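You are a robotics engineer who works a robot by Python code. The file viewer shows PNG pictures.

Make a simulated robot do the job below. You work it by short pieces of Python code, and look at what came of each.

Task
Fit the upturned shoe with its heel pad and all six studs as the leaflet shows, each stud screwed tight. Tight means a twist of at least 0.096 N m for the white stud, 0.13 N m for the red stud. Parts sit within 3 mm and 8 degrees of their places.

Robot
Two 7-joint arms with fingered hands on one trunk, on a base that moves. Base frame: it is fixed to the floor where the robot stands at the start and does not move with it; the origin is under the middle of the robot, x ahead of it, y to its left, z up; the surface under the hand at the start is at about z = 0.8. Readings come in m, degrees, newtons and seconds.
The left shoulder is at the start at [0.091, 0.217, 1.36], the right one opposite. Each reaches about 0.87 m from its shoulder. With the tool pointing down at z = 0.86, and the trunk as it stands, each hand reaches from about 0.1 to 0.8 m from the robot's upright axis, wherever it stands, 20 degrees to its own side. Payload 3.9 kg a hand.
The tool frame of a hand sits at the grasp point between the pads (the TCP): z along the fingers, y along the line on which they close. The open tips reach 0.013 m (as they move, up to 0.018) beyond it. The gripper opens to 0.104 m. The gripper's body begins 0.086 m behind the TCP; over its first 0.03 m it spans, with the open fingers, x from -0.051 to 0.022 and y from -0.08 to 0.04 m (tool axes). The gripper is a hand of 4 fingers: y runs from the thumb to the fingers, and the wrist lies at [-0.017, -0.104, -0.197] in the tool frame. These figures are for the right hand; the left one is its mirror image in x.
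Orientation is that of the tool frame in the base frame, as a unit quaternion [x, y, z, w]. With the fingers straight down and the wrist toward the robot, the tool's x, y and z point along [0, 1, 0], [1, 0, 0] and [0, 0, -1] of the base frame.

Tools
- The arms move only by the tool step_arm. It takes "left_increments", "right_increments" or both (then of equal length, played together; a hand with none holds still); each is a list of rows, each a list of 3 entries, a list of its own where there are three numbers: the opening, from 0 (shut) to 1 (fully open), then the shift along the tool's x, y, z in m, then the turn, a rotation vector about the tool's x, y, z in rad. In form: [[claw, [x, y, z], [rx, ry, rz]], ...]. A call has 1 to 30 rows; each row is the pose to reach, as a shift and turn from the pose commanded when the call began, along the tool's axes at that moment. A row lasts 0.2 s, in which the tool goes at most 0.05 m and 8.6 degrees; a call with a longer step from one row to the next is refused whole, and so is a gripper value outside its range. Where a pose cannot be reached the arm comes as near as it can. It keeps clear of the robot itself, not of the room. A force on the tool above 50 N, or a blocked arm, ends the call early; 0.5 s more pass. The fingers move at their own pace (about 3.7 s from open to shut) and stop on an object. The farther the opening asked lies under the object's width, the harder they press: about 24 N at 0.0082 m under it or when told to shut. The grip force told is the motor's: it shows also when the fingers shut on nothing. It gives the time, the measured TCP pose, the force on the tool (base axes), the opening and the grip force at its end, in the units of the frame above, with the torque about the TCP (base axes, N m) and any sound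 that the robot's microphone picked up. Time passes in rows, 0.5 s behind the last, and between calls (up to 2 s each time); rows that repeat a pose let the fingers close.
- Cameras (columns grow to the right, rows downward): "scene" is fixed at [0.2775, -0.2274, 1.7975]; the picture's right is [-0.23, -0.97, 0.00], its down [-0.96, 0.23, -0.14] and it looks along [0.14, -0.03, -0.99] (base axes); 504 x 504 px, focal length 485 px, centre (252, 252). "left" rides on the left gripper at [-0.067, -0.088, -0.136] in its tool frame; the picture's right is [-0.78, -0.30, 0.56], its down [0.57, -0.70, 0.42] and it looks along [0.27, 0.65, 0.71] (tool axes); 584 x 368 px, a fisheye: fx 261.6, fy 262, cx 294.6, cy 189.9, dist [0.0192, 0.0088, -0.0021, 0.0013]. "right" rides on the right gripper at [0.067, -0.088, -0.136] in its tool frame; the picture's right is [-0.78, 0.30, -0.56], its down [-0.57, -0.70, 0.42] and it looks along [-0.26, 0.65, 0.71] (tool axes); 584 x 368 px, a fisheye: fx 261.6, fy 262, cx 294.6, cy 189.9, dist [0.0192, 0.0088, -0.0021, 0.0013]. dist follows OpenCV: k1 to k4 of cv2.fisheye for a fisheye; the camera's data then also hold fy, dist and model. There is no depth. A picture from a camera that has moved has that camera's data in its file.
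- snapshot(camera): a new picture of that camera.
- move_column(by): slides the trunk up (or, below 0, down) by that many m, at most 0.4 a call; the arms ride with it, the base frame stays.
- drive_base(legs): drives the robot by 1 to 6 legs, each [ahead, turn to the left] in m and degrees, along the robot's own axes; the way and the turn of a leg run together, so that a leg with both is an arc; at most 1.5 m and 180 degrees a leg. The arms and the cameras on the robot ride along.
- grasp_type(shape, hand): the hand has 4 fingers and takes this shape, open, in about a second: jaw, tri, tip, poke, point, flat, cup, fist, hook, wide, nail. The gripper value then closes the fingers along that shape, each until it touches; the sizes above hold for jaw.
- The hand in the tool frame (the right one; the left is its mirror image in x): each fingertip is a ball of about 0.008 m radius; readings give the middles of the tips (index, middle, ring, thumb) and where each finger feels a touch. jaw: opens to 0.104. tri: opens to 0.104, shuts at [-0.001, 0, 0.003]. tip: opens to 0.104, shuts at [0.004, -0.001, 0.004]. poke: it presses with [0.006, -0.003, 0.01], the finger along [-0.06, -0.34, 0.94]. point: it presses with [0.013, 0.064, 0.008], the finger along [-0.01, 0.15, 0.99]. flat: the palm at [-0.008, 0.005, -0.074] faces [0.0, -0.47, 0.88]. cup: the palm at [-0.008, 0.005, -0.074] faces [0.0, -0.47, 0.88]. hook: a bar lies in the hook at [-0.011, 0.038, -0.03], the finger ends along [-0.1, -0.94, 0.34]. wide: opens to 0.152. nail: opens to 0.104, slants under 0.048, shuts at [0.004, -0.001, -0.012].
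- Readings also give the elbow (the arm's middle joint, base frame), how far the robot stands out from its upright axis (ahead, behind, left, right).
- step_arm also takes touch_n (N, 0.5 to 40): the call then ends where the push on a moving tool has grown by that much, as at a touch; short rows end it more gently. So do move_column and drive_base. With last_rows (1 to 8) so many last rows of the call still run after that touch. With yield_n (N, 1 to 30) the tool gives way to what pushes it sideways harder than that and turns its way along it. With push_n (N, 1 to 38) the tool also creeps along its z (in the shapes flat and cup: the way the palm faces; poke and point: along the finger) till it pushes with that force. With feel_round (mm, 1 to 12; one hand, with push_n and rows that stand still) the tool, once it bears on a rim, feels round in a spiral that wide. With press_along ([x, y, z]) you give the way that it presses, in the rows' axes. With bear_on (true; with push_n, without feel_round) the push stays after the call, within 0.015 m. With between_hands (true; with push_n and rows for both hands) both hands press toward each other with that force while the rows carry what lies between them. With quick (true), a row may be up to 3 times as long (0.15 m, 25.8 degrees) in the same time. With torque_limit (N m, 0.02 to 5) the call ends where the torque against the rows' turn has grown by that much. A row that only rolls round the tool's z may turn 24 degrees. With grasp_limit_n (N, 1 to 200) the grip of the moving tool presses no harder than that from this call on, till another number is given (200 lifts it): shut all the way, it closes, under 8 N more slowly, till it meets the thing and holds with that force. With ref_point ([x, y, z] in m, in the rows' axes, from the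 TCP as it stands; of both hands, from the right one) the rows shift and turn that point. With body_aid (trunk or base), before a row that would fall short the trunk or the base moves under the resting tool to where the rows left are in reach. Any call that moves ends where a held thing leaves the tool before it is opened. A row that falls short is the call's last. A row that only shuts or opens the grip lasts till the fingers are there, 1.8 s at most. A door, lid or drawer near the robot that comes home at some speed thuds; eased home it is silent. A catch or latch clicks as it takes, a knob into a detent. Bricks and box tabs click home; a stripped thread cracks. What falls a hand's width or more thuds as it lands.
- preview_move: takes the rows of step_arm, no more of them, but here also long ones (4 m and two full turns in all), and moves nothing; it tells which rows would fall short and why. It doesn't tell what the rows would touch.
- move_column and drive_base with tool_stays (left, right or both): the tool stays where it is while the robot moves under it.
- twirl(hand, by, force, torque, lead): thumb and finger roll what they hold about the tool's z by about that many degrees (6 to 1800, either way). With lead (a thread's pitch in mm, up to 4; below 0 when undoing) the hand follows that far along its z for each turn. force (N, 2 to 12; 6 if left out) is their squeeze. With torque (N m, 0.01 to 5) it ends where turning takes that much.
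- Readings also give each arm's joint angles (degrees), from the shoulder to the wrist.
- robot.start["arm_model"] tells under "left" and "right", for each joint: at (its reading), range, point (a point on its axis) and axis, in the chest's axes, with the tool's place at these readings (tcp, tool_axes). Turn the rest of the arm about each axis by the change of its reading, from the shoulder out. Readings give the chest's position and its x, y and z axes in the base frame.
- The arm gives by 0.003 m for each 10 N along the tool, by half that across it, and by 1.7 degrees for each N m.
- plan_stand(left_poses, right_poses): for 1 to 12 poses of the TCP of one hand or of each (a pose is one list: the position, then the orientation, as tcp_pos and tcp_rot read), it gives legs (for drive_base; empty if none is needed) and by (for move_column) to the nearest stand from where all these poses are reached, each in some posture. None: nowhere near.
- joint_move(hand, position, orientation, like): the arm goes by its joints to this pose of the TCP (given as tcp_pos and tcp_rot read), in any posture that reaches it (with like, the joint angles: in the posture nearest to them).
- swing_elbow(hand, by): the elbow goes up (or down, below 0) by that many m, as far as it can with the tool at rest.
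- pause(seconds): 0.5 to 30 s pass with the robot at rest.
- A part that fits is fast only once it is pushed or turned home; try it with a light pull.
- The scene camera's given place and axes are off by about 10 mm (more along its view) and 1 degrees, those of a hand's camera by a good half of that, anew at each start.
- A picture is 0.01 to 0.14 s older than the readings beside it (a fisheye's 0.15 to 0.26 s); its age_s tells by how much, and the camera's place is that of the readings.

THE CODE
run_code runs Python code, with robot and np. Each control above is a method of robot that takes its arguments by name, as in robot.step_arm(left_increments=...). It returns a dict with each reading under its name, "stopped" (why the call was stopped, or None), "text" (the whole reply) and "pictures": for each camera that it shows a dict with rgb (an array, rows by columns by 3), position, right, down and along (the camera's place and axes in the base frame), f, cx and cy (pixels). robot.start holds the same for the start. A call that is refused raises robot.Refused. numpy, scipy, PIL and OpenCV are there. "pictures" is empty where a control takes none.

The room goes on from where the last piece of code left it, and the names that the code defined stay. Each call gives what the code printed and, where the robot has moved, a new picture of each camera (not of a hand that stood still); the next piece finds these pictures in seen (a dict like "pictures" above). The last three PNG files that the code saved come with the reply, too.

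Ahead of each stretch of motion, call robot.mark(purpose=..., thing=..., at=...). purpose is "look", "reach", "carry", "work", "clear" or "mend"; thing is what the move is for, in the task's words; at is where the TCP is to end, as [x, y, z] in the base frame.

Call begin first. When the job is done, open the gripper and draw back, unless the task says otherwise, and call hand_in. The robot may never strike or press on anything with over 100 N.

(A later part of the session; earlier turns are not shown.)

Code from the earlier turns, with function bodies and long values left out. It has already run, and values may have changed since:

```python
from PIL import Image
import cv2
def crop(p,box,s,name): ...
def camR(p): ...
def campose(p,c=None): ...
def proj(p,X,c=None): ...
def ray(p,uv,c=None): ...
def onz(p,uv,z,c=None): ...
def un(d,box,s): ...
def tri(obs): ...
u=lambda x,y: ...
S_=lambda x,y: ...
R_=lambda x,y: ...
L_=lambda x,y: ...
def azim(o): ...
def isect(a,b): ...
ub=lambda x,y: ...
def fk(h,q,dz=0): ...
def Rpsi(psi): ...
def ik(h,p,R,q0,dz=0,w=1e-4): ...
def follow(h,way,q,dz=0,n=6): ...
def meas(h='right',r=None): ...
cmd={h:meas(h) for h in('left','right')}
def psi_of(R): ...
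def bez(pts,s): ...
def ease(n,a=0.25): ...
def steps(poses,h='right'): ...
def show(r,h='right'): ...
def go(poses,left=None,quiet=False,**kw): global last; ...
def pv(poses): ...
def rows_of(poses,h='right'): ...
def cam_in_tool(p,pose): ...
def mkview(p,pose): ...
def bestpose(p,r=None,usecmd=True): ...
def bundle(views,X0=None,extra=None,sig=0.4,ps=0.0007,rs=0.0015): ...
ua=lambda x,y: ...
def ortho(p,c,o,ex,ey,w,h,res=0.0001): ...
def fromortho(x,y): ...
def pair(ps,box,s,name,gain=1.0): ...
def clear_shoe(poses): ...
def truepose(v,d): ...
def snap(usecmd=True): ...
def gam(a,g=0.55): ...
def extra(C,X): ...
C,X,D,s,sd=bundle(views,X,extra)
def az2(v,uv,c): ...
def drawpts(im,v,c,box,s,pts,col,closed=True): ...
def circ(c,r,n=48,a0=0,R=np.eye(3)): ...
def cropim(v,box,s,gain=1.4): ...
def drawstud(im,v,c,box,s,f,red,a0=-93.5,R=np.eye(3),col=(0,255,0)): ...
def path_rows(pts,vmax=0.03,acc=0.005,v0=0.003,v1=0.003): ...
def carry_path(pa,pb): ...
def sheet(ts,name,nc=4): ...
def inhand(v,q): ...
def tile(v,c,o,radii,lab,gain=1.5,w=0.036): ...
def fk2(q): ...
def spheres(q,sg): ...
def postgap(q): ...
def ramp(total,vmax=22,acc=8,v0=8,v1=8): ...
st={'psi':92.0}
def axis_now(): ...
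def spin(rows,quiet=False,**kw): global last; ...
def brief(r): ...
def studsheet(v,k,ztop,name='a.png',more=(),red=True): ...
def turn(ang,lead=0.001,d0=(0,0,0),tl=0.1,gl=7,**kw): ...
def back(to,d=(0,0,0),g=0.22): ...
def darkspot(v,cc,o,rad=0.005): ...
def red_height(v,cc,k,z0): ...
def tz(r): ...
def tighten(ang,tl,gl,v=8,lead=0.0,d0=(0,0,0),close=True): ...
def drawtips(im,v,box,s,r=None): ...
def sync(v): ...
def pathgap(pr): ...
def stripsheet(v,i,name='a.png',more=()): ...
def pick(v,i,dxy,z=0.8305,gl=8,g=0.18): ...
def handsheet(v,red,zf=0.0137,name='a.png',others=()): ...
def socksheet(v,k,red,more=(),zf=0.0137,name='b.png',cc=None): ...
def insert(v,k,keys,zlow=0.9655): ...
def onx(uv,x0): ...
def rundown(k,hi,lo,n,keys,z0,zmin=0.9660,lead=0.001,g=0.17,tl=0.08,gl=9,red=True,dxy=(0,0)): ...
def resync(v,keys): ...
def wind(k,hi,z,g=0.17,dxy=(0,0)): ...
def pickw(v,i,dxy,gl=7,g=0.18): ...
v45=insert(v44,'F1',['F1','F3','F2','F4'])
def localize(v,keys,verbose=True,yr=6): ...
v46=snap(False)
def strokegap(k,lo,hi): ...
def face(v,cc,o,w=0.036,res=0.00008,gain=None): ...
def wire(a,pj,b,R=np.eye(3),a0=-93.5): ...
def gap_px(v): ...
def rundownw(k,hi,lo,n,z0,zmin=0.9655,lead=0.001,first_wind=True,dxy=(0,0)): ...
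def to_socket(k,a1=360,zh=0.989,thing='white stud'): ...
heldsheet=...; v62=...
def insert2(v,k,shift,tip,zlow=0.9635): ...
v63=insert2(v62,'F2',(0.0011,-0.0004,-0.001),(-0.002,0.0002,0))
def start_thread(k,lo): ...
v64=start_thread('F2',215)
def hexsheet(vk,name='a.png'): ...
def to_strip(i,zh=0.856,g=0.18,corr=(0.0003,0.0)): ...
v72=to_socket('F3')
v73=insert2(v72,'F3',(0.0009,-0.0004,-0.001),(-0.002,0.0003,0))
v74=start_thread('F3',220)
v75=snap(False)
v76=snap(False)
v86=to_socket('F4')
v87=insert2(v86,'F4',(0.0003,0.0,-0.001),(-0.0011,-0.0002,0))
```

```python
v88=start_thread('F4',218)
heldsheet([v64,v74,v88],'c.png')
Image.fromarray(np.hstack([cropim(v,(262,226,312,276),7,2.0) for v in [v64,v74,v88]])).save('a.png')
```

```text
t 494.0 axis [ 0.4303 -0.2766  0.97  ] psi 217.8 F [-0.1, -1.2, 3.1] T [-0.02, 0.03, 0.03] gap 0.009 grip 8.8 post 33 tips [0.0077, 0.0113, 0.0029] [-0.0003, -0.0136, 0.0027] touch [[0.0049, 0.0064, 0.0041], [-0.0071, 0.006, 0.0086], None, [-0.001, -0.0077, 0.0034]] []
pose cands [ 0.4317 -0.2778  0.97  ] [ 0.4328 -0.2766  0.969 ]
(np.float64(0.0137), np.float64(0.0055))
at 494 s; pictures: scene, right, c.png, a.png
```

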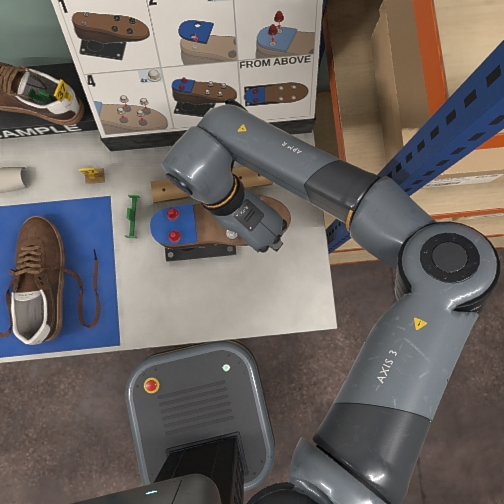

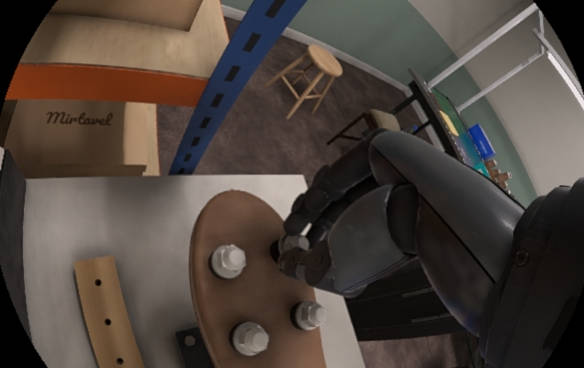

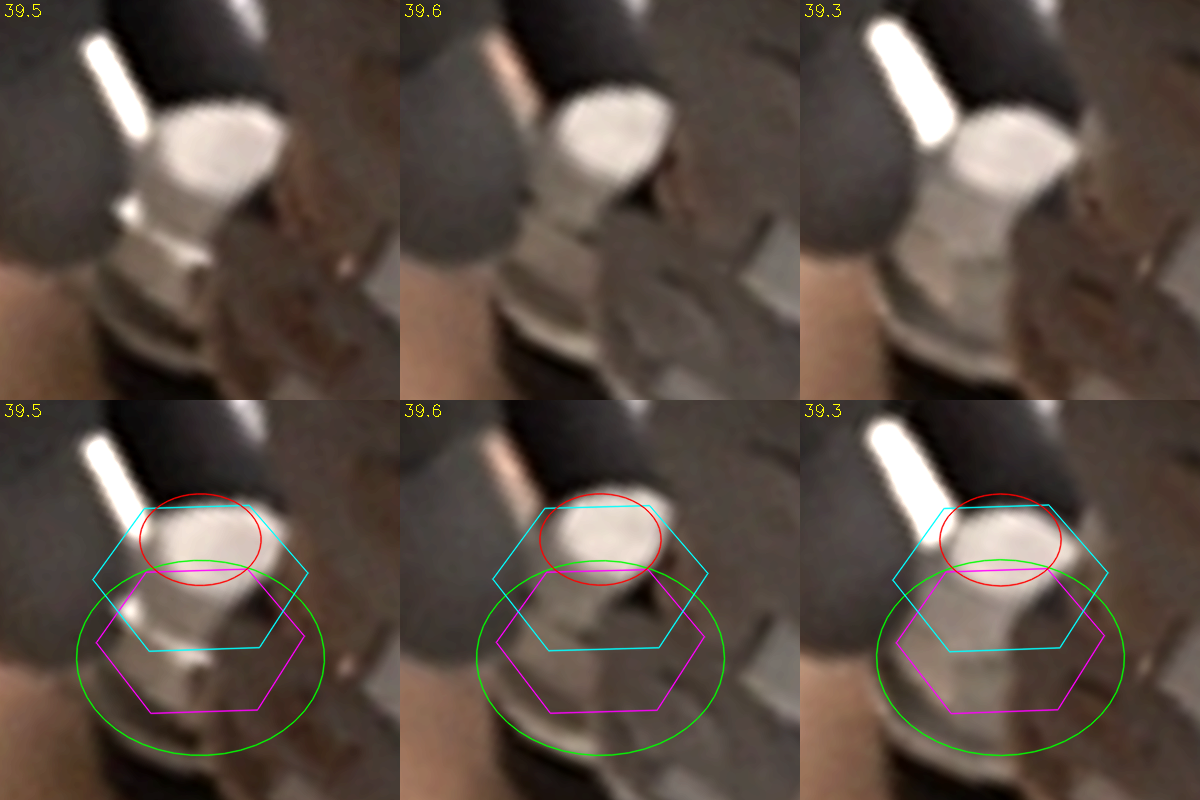

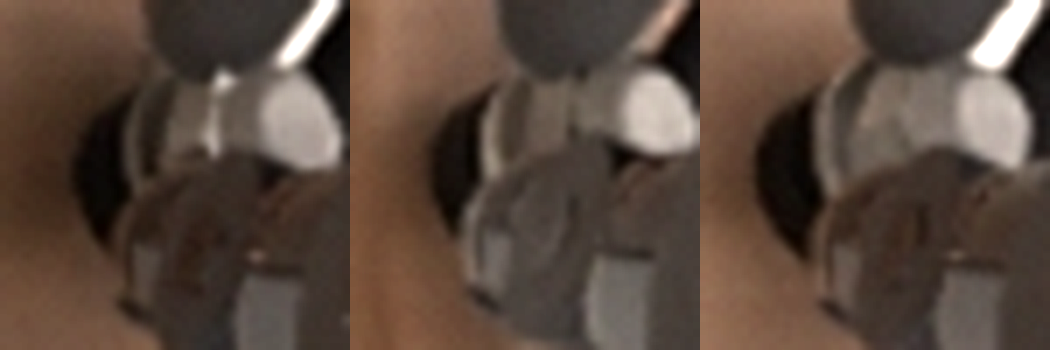

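```python
ims=[robot.snapshot(camera='right')['pictures']['right']['rgb'].astype(float) for i in range(4)]
v89=dict(v88); v89['rgb']=np.mean(ims,0).astype(np.uint8)
cc,x=localize(v89,['S4h','S5h','S6h'])
b=X['F4']
a,pj=face(v89,cc,b+[0,0,.006],w=0.040); a2=a.copy()
for z_,r_,col in [(0,.010,(0,255,0)),(-.006,.010,(0,160,255))]:
    P=np.array([pj(p_) for p_ in circ(b+[0,0,z_],r_,48)]).reshape(-1,2)
    cv2.polylines(a2,[np.round(P*16).astype(np.int32)],True,col,1,cv2.LINE_AA,4)
wire(a2,pj,b+[0,0,.0055],a0=psi_of(v89['pose'][1])-5.5)
sheet([cv2.resize(a,None,fx=1.8,fy=1.8),cv2.resize(a2,None,fx=1.8,fy=1.8)],'a.png',2)
```

```text
loc shift mm [ 0.3516 -0.8251  0.0775] rot deg [-0.0229 -0.0327  2.843 ] res px 0.37
at 494 s; pictures: a.png
```

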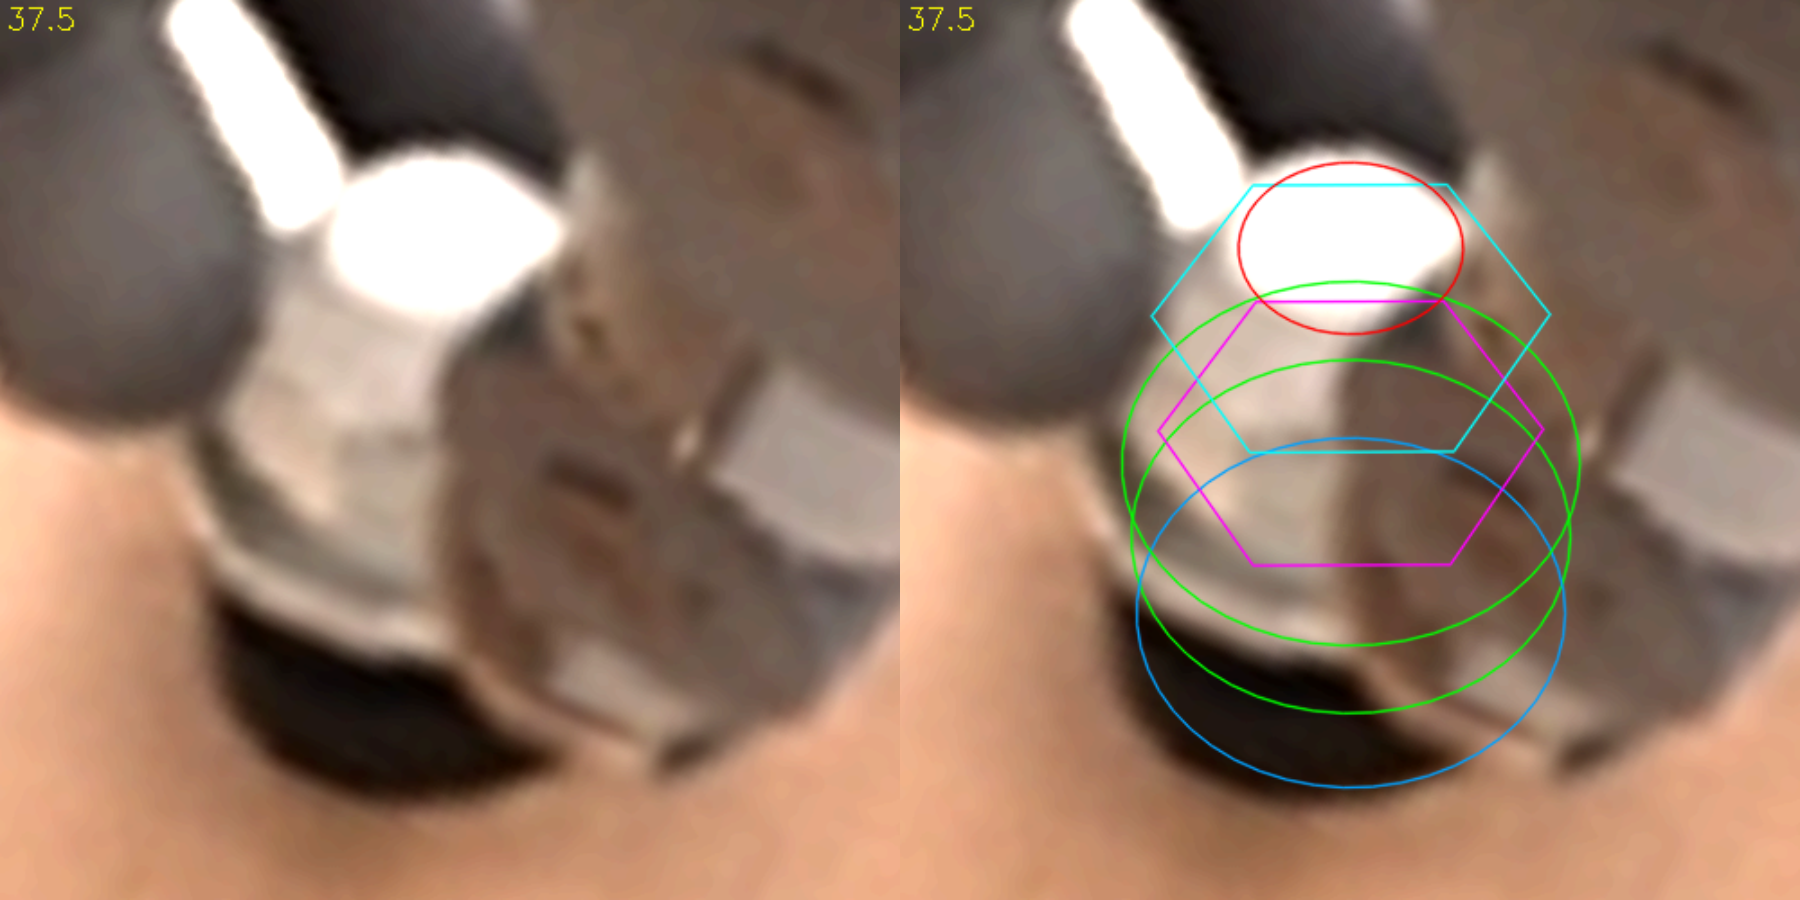

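```python
p,R=cmd['right']
r=go([(0,p,R)]*2,push_n=4,feel_round=2,grasp_limit_n=10,quiet=True); brief(r); print(r['text'][-500:])
v90=snap(False); print(gap_px(v90))
heldsheet([v64,v88,v90],'c.png')
Image.fromarray(np.hstack([cropim(v,(262,226,312,276),7,2.0) for v in [v64,v88,v90]])).save('a.png')
```

```text
t 510.5 axis [ 0.4311 -0.2748  0.9698] psi 217.9 F [-0.8, 0.2, 4.2] T [0.01, 0.04, -0.03] gap 0.0092 grip 9.8 post 33 tips [0.0077, 0.0113, 0.0029] [-0.0003, -0.0136, 0.0027] touch [[0.0061, 0.007, 0.0028], [-0.0075, 0.0063, 0.0079], None, [0.0003, -0.0079, 0.0028]] ['the right tool went since the first touch: [-0.0002, 0.0005, 0.0001]']
.0028]]
right_joint angles: [59.2, 61.5, -78.7, 88.4, -96.7, 104.5, 1.9]
right_elbow: [0.2873, -0.4231, 1.3]
right joints allow a turn about the tool's z of: [170.0, -160.0]
the right tool went since the first touch: [-0.0002, 0.0005, 0.0001]
trunk travel left (down, up): [-0.795, 0.145]
robot x, y, heading: [-0.0034, 0.0011, 0.0]
stands out: [0.596, 0.235, 0.569, 0.498]
chest position: [-0.0005, 0.0002, 1.3417]
chest axes: [[1.0, 0.0001, 0.0005], [-0.0001, 1.0, -0.0003], [-0.0005, 0.0003, 1.0]]
pose cands [ 0.4325 -0.276   0.9698] [ 0.4319 -0.2766  0.97  ]
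(np.float64(0.014), np.float64(0.0051))
at 511 s; pictures: scene, c.png, a.png
```

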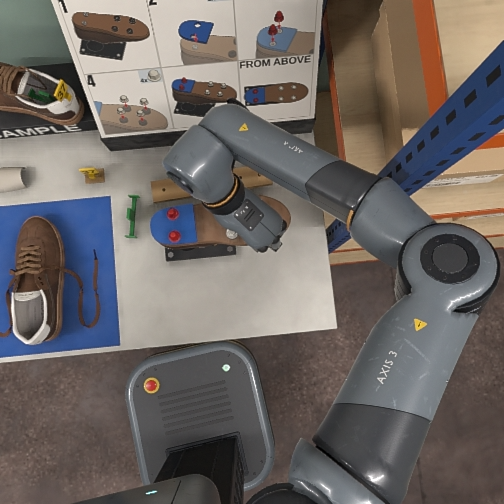

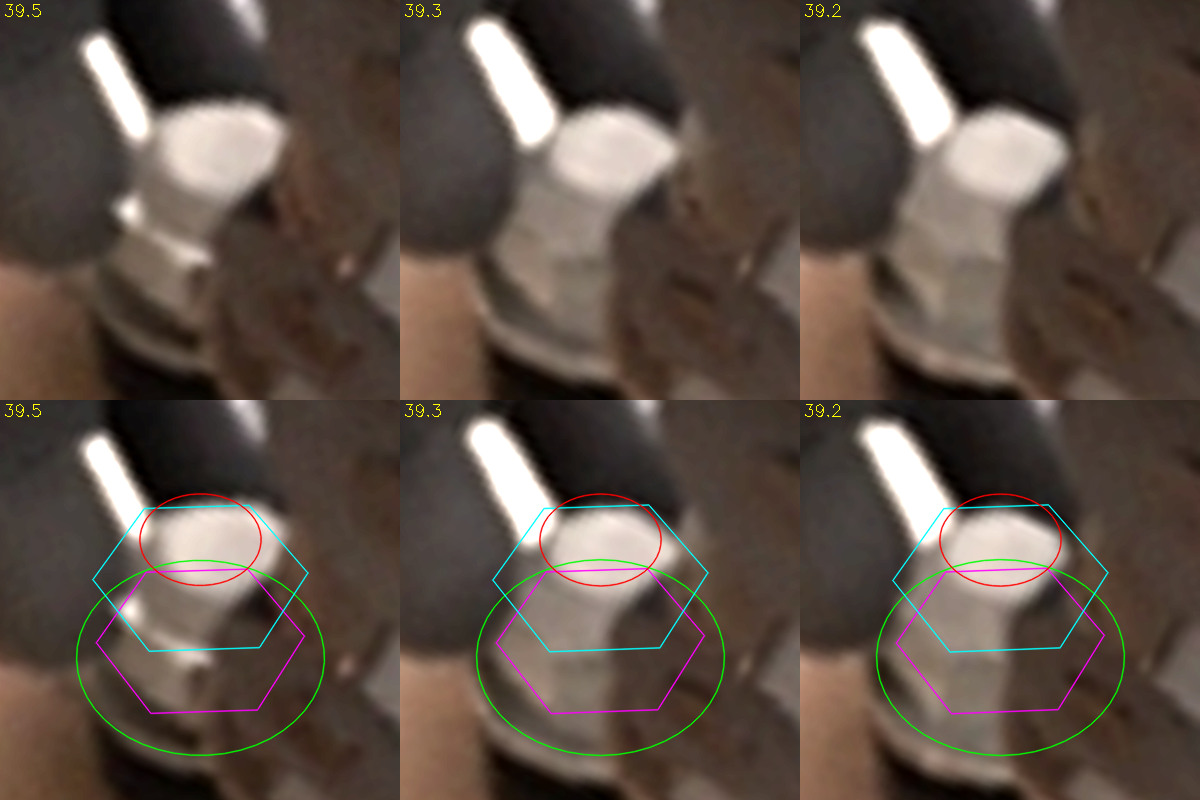

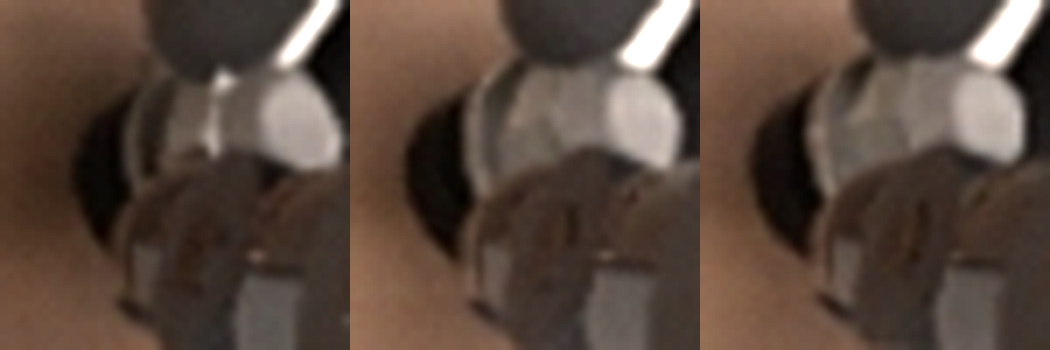

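```python
cc,x=localize(v90,['S4h','S5h','S6h'])
p=v90['pose'][0]+x[:3]; print(p,cmd['right'][0])
pxy=0.5*(p[:2]+cmd['right'][0][:2]+[-0.0002,0.0005])
cmd['right']=(np.r_[pxy,0.9685],Rpsi(st['psi']))
r=wind('F4',392,0.9674,dxy=(0,-0.0002)); v91=snap(False); print(gap_px(v91))
heldsheet([v75,v91],'c.png')
Image.fromarray(np.hstack([cropim(v,(262,226,312,276),7,1.6) for v in [v75,v91]])).save('a.png')
```

```text
loc shift mm [-0.2823 -1.4873  0.2991] rot deg [-0.0285 -0.0131  0.018 ] res px 0.69
[ 0.4319 -0.2778  0.9702] [ 0.4325 -0.276   0.9698]
t 514.6 axis [ 0.4324 -0.2765  0.9679] psi 32.0 F [0.0, 0.4, -0.3] T [-0.02, 0.01, 0.03] gap 0.0174 grip 0.1 post 31 tips [0.0081, 0.0157, 0.0041] [-0.0002, -0.0185, 0.0024] touch None []
pose cands [ 0.4311 -0.2752  0.9679] [ 0.431  -0.2743  0.9681]
(np.float64(0.0046), np.float64(0.0026))
at 515 s; pictures: scene, right, c.png, a.png
```

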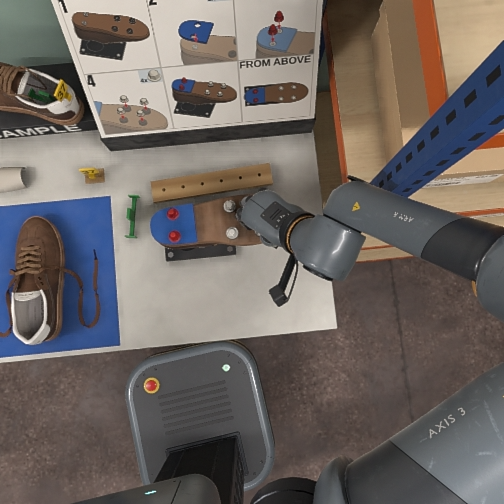

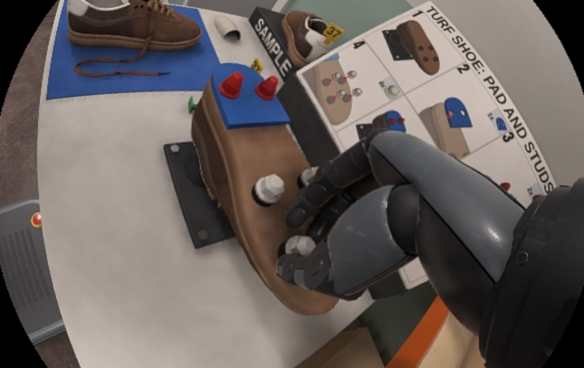

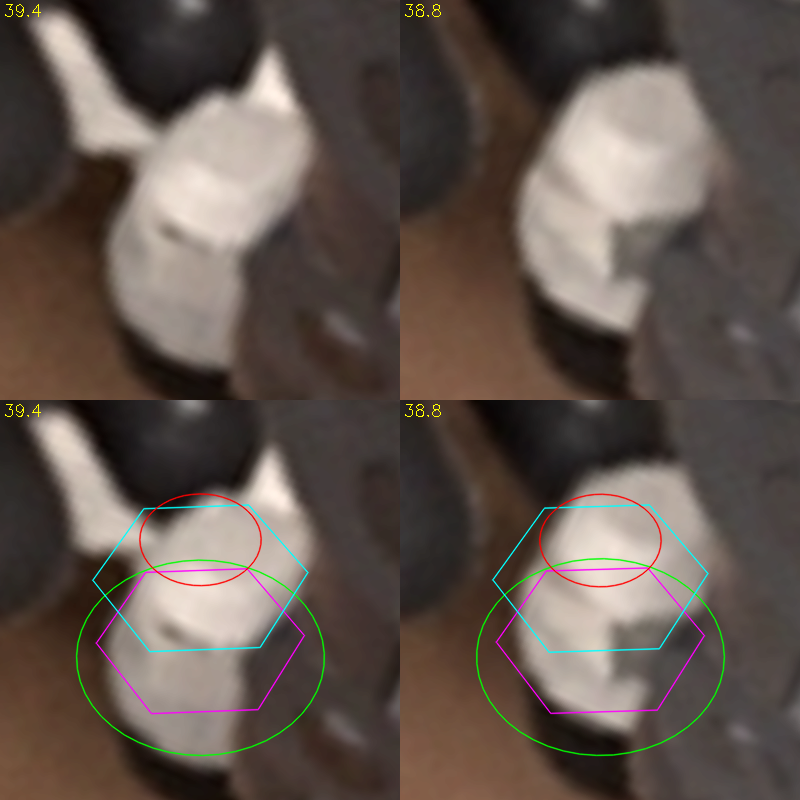

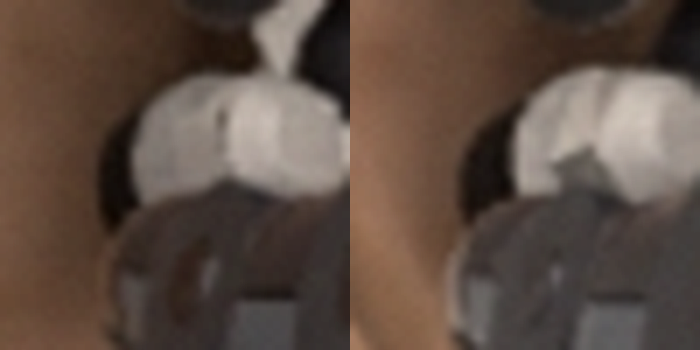

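```python
r=turn(st['psi']-215,lead=0.0012,tl=0.07,gl=9,d0=(0.0012,-0.0012,-0.0004)); v=snap(False); vsF4=[v]; print(gap_px(v))
if not r['stopped']:
    vsF4+=rundownw('F4',392,215,2,0.9666,zmin=0.9655,lead=0.001,dxy=(0.0012,-0.0014))
Image.fromarray(np.hstack([cropim(v,(265,228,315,278),8,2.0) for v in [v90]+vsF4])).save('a.png')
heldsheet(vsF4,'c.png')
```

```text
t 517.5 axis [ 0.431  -0.2768  0.967 ] psi 214.8 F [-1.3, 3.1, 1.5] T [0.03, 0.06, -0.01] gap 0.0078 grip 9.0 post 32 tips [0.0083, 0.0099, 0.003] [-0.0016, -0.0133, 0.0029] touch [[0.0035, 0.0066, 0.005], [-0.0081, 0.0085, 0.0075], None, [-0.002, -0.0078, 0.0051]] []
pose cands [ 0.4324 -0.278   0.967 ] [ 0.4343 -0.2778  0.9671]
(np.float64(0.0105), np.float64(0.0045000000000000005))
t 521.8 axis [ 0.4342 -0.2781  0.9664] psi 31.8 F [0.0, -0.6, -0.4] T [0.01, 0.01, -0.02] gap 0.0189 grip 0.0 post 31 tips [0.0079, 0.0167, 0.0044] [0.0, -0.0177, 0.0031] touch None []
t 525.4 axis [ 0.43   -0.2765  0.9669] psi 214.7 F [-5.0, 3.5, 1.5] T [0.03, 0.11, 0.01] gap 0.0081 grip 8.8 post 31 tips [0.0076, 0.0095, 0.0035] [-0.0008, -0.0138, 0.003] touch [[0.003, 0.0075, 0.0045], [-0.0084, 0.0064, 0.0101], None, [-0.0009, -0.008, 0.0021]] []
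pose cands [ 0.4314 -0.2778  0.9669] [ 0.4321 -0.2773  0.9674]
   flange z in tool 0.0125 gap 0.0044 tz 0.008
t 530.3 axis [ 0.4333 -0.2782  0.9661] psi 32.0 F [-0.1, -0.5, 1.1] T [0.0, 0.01, -0.01] gap 0.0183 grip 0.1 post 30 tips [0.0074, 0.0161, 0.0037] [-0.0001, -0.0179, 0.0022] touch None []
t 534.0 axis [ 0.4295 -0.2754  0.9663] psi 215.1 F [-4.3, 3.8, 2.2] T [-0.01, 0.15, 0.04] gap 0.0074 grip 9.1 post 31 tips [0.0079, 0.0113, 0.0035] [-0.0013, -0.0146, 0.0032] touch [[0.004, 0.0069, 0.0045], [-0.0085, 0.0064, 0.0096], None, [-0.0008, -0.0084, 0.0025]] []
pose cands [ 0.4309 -0.2766  0.9663] [ 0.4315 -0.2762  0.9662]
   flange z in tool 0.0140 gap 0.0040 tz 0.040
at 534 s; pictures: scene, right, a.png, c.png
```

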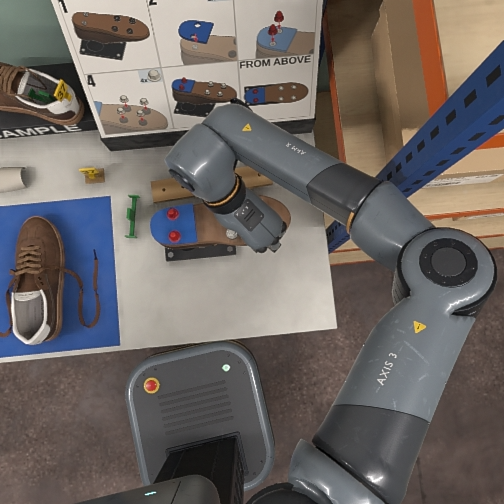

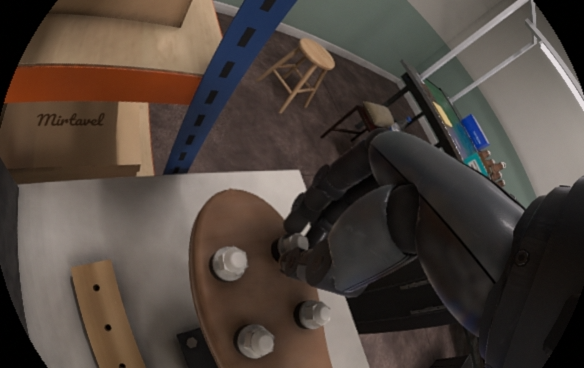

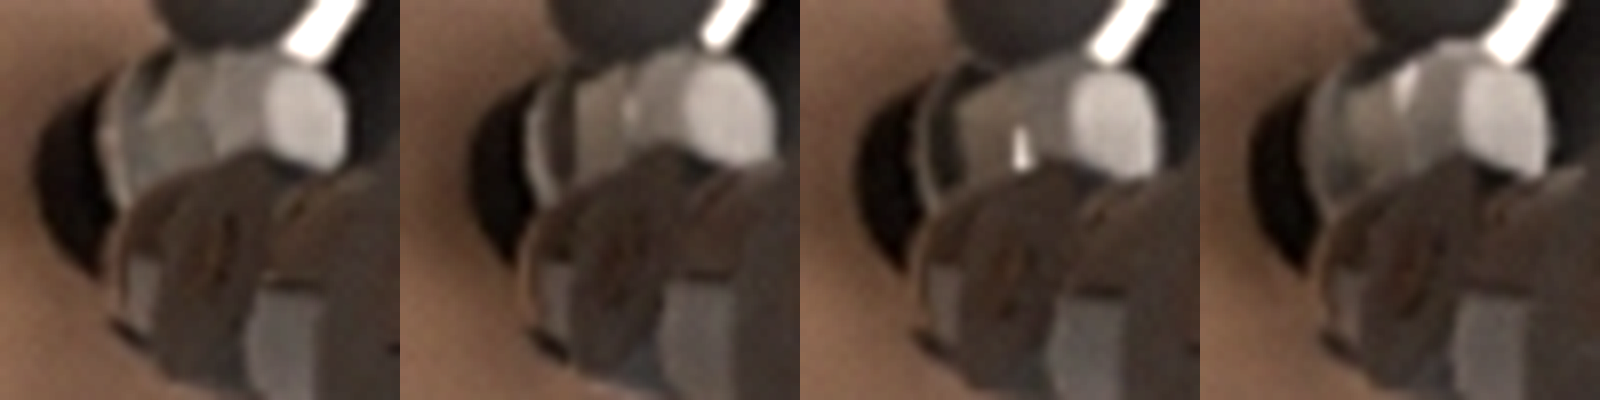

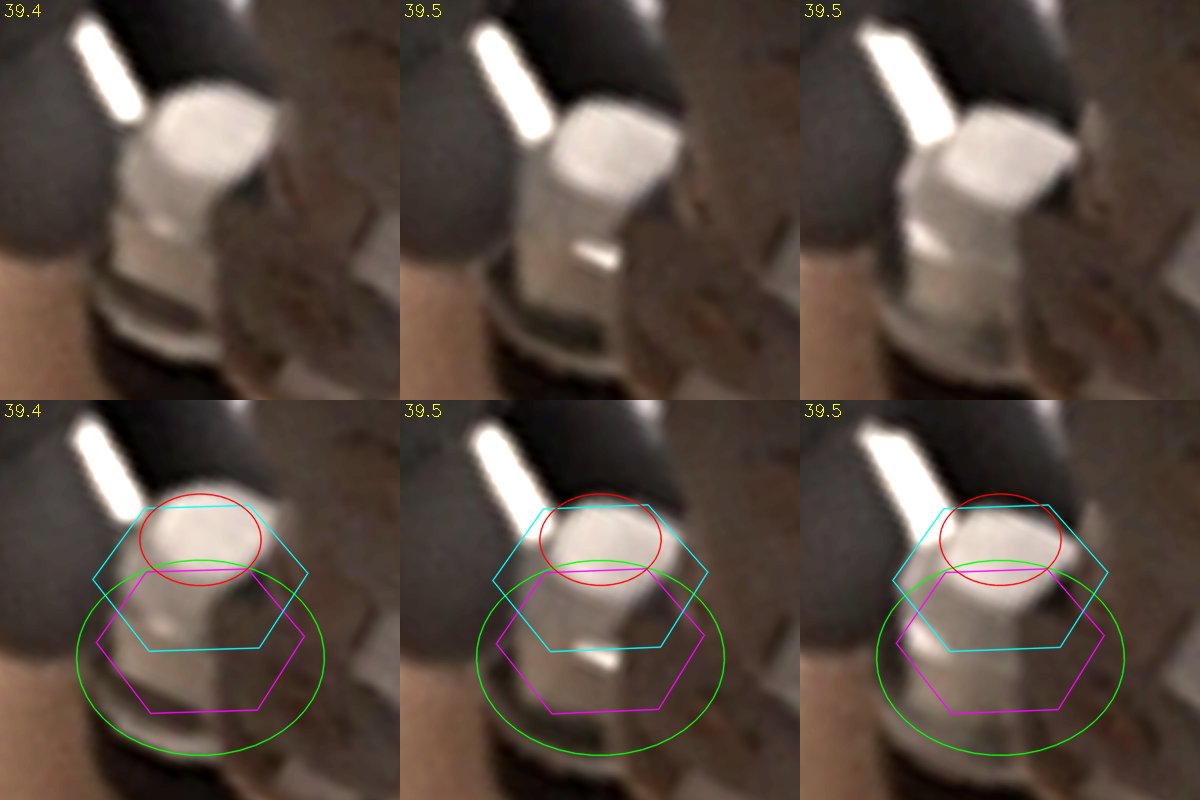

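```python
vs=rundownw('F4',392,215,3,0.9658,zmin=0.9652,lead=0.001,dxy=(0.0,-0.0002)); vsF4+=vs
Image.fromarray(np.hstack([cropim(v,(265,228,315,278),8,2.0) for v in vsF4[-4:]])).save('a.png')
heldsheet(vs,'c.png')
```

```text
t 539.2 axis [ 0.4312 -0.2763  0.9652] psi 31.8 F [-0.1, 0.2, 0.2] T [-0.03, -0.04, -0.03] gap 0.0165 grip 0.0 post 30 tips [0.0079, 0.0156, 0.0037] [-0.0005, -0.0181, 0.0028] touch None []
t 542.7 axis [ 0.4321 -0.2763  0.965 ] psi 214.3 F [1.6, 1.2, 0.2] T [0.03, 0.04, 0.01] gap 0.0072 grip 9.1 post 31 tips [0.0073, 0.0098, 0.0034] [-0.0001, -0.0124, 0.0026] touch [[0.0038, 0.0055, 0.0046], [-0.0081, 0.0087, 0.0076], None, [0.0001, -0.0073, 0.004]] []
pose cands [ 0.4334 -0.2776  0.965 ] [ 0.4341 -0.2782  0.9649]
   flange z in tool 0.0104 gap 0.0026 tz 0.014
t 546.7 axis [ 0.4321 -0.2775  0.9637] psi 32.1 F [0.4, -0.4, 0.6] T [0.01, 0.01, -0.02] gap 0.0162 grip 0.0 post 30 tips [0.0085, 0.017, 0.0042] [0.0004, -0.0183, 0.0027] touch None []
t 550.1 axis [ 0.4313 -0.2768  0.965 ] psi 214.6 F [0.9, -0.1, -0.5] T [-0.03, 0.05, 0.06] gap 0.0076 grip 9.1 post 32 tips [0.0079, 0.0096, 0.0041] [-0.0014, -0.0132, 0.0033] touch [[0.0038, 0.0062, 0.0052], [-0.0084, 0.0083, 0.0076], None, [-0.0011, -0.0073, 0.0038]] []
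pose cands [ 0.4327 -0.2781  0.965 ] [ 0.433  -0.277   0.9648]
   flange z in tool 0.0103 gap 0.0024 tz 0.061
t 553.8 axis [ 0.4322 -0.2765  0.9654] psi 31.7 F [0.0, 0.3, 0.9] T [0.02, -0.01, 0.01] gap 0.0172 grip 0.1 post 32 tips [0.0074, 0.0173, 0.0043] [-0.0004, -0.0172, 0.0034] touch None []
t 557.1 axis [ 0.4318 -0.2769  0.9649] psi 214.8 F [1.0, 1.8, -0.1] T [0.03, 0.07, 0.03] gap 0.0066 grip 8.9 post 32 tips [0.0081, 0.0111, 0.0041] [-0.0002, -0.0126, 0.0031] touch [[0.0033, 0.007, 0.0038], [-0.0081, 0.009, 0.0091], None, [-0.0007, -0.0079, 0.0021]] []
pose cands [ 0.4332 -0.2781  0.9649] [ 0.4337 -0.2771  0.9647]
   flange z in tool 0.0107 gap 0.0020 tz 0.034
at 557 s; pictures: scene, a.png, c.png
```

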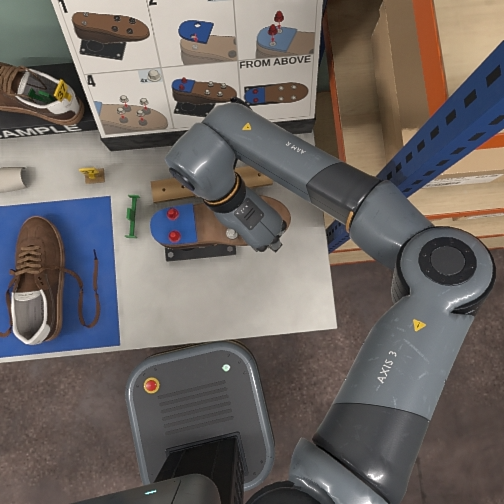

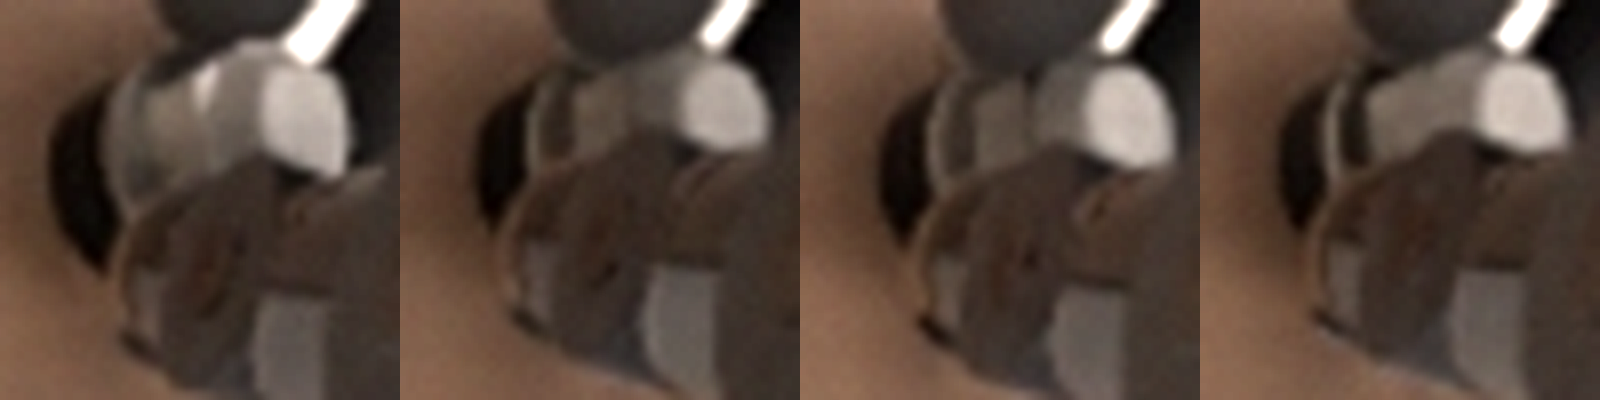

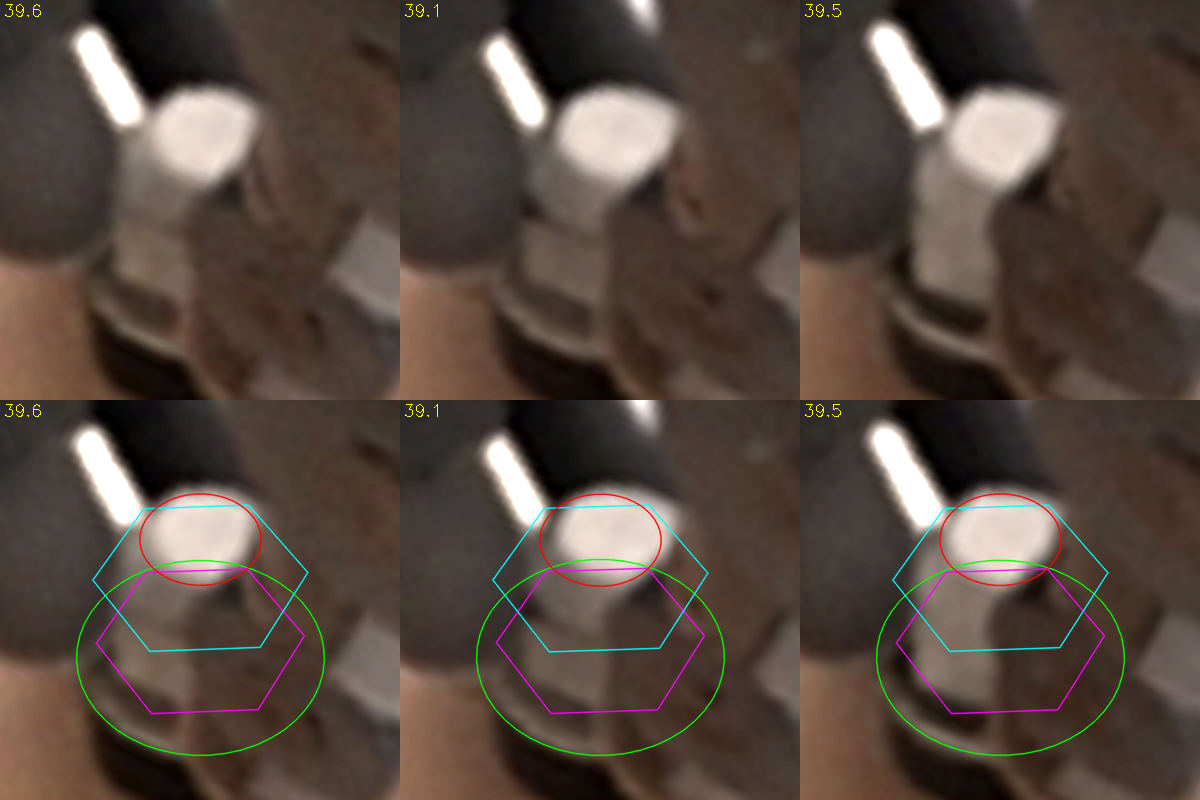

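```python
r=wind('F4',392,0.9660,dxy=(0.0002,0.0)); v92=snap(False)
r=tighten(26,0.14,18,v=6); v93=snap(False); print(gap_px(v93))
heldsheet([v76,v92,v93],'c.png')
```

```text
t 560.9 axis [ 0.4314 -0.275   0.9656] psi 31.8 F [-0.4, -0.2, -0.4] T [0.03, -0.02, -0.01] gap 0.0155 grip 0.1 post 30 tips [0.0078, 0.0174, 0.0037] [-0.0016, -0.018, 0.0026] touch None []
pose cands [ 0.4301 -0.2737  0.9656] [ 0.4297 -0.2736  0.9652]
t 563.2 axis [ 0.4302 -0.2752  0.9653] psi 5.6 F [-2.8, 4.8, -0.3] T [-0.02, -0.04, 0.01] gap 0.0043 grip 18.1 post 81 tips [0.0076, 0.009, 0.0026] [-0.0013, -0.0112, 0.0036] touch [[0.0028, 0.0076, 0.0059], [-0.0085, 0.0106, 0.0111], None, [-0.0006, -0.0078, 0.0034]] []
tz 0.012
pose cands [ 0.4296 -0.2734  0.9653] [ 0.4299 -0.2731  0.9652]
(np.float64(0.0104), np.float64(0.0013000000000000008))
at 563 s; pictures: scene, right, c.png
```

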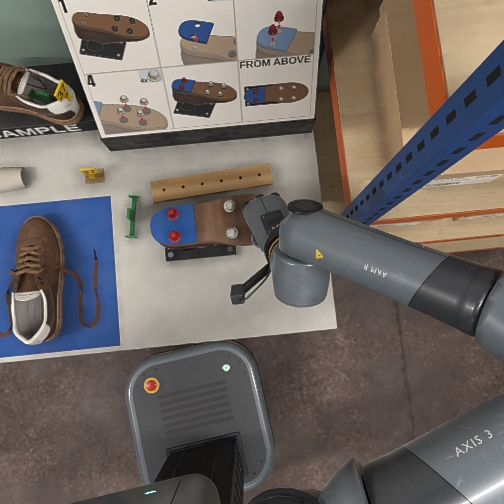

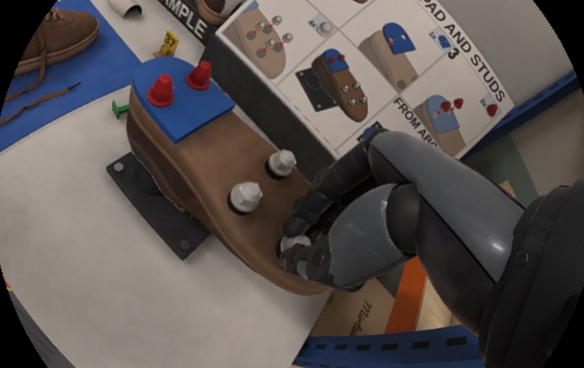

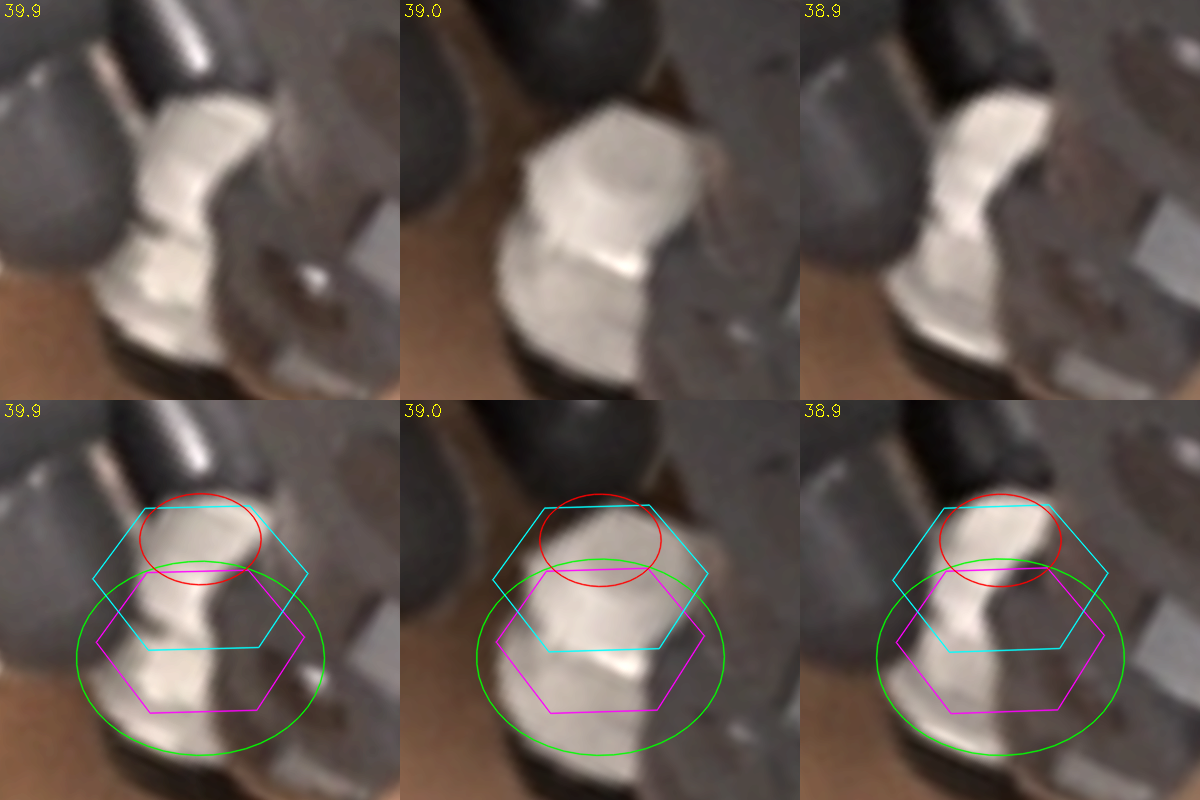

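```python
r=tighten(150,0.135,18,v=6,close=False,d0=(-0.0002,0.0004,0)); v94=snap(False); print(gap_px(v94))
heldsheet([v93,v94],'c.png')
```

```text
t 568.8 axis [ 0.4326 -0.2767  0.9657] psi 215.7 F [1.7, -0.3, 0.8] T [0.0, 0.06, 0.0] gap 0.004 grip 18.6 post 32 tips [0.0072, 0.009, 0.0039] [-0.0013, -0.0112, 0.0036] touch [[0.0029, 0.0069, 0.0062], [-0.0075, 0.0102, 0.0102], None, [-0.0004, -0.0064, 0.0024]] []
tz 0.002
pose cands [ 0.434  -0.2779  0.9657] [ 0.4344 -0.2777  0.9655]
(np.float64(0.010100000000000001), np.float64(0.0012999999999999973))
at 569 s; pictures: scene, right, c.png
```

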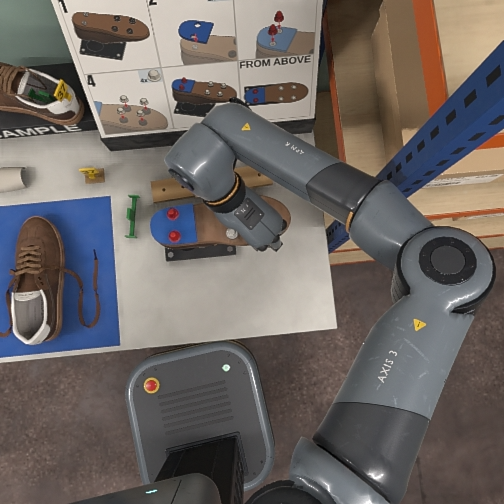

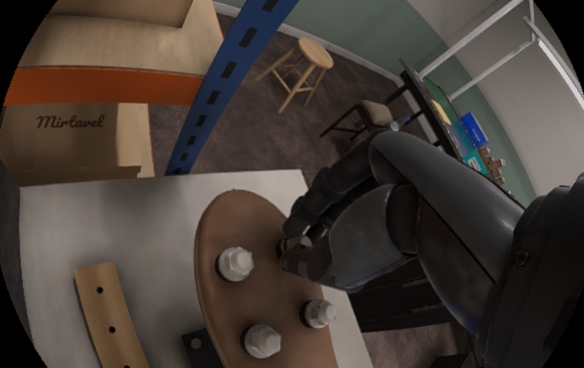

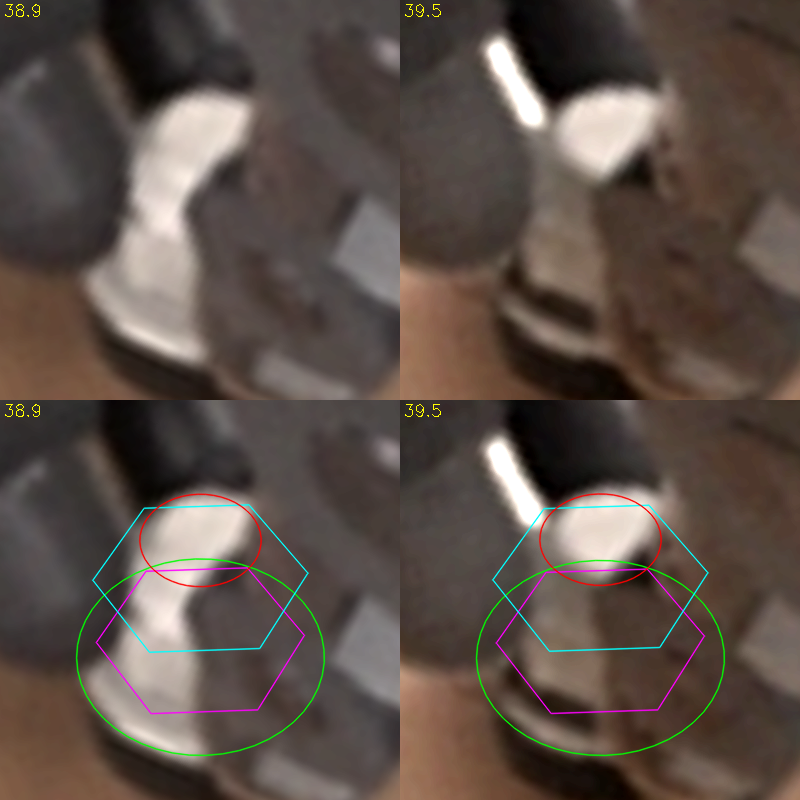

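```python
r=wind('F4',336,0.9662,dxy=(0.0,0.0)); v95=snap(False)
r=tighten(120,0.14,19,v=6); v96=snap(False); print(gap_px(v96))
heldsheet([v95,v96],'c.png')
```

```text
t 571.7 axis [ 0.4318 -0.2762  0.9654] psi 335.9 F [-0.2, 0.1, -0.6] T [-0.04, -0.01, 0.02] gap 0.0183 grip 0.0 post 88 tips [0.0082, 0.016, 0.0047] [0.0004, -0.0182, 0.0031] touch None []
pose cands [ 0.4322 -0.2744  0.9654] [ 0.4297 -0.2754  0.9663]
t 575.0 axis [ 0.4317 -0.2755  0.9658] psi 296.6 F [-0.7, 3.2, 0.5] T [-0.05, -0.03, 0.16] gap 0.0075 grip 19.4 post 60 tips [0.0083, 0.0095, 0.0039] [-0.0019, -0.0126, 0.0031] touch [[0.0026, 0.007, 0.0046], [-0.006, 0.0096, 0.0117], None, [-0.0006, -0.0078, 0.0025]] ['stopped in row 9 (right hand): the torque grew by the amount asked; the commanded pose is now the measured one']
tz 0.165
pose cands [ 0.4331 -0.2743  0.9658] [ 0.433  -0.2745  0.9651]
(np.float64(0.0115), np.float64(0.0010000000000000026))
at 575 s; pictures: scene, right, c.png
```

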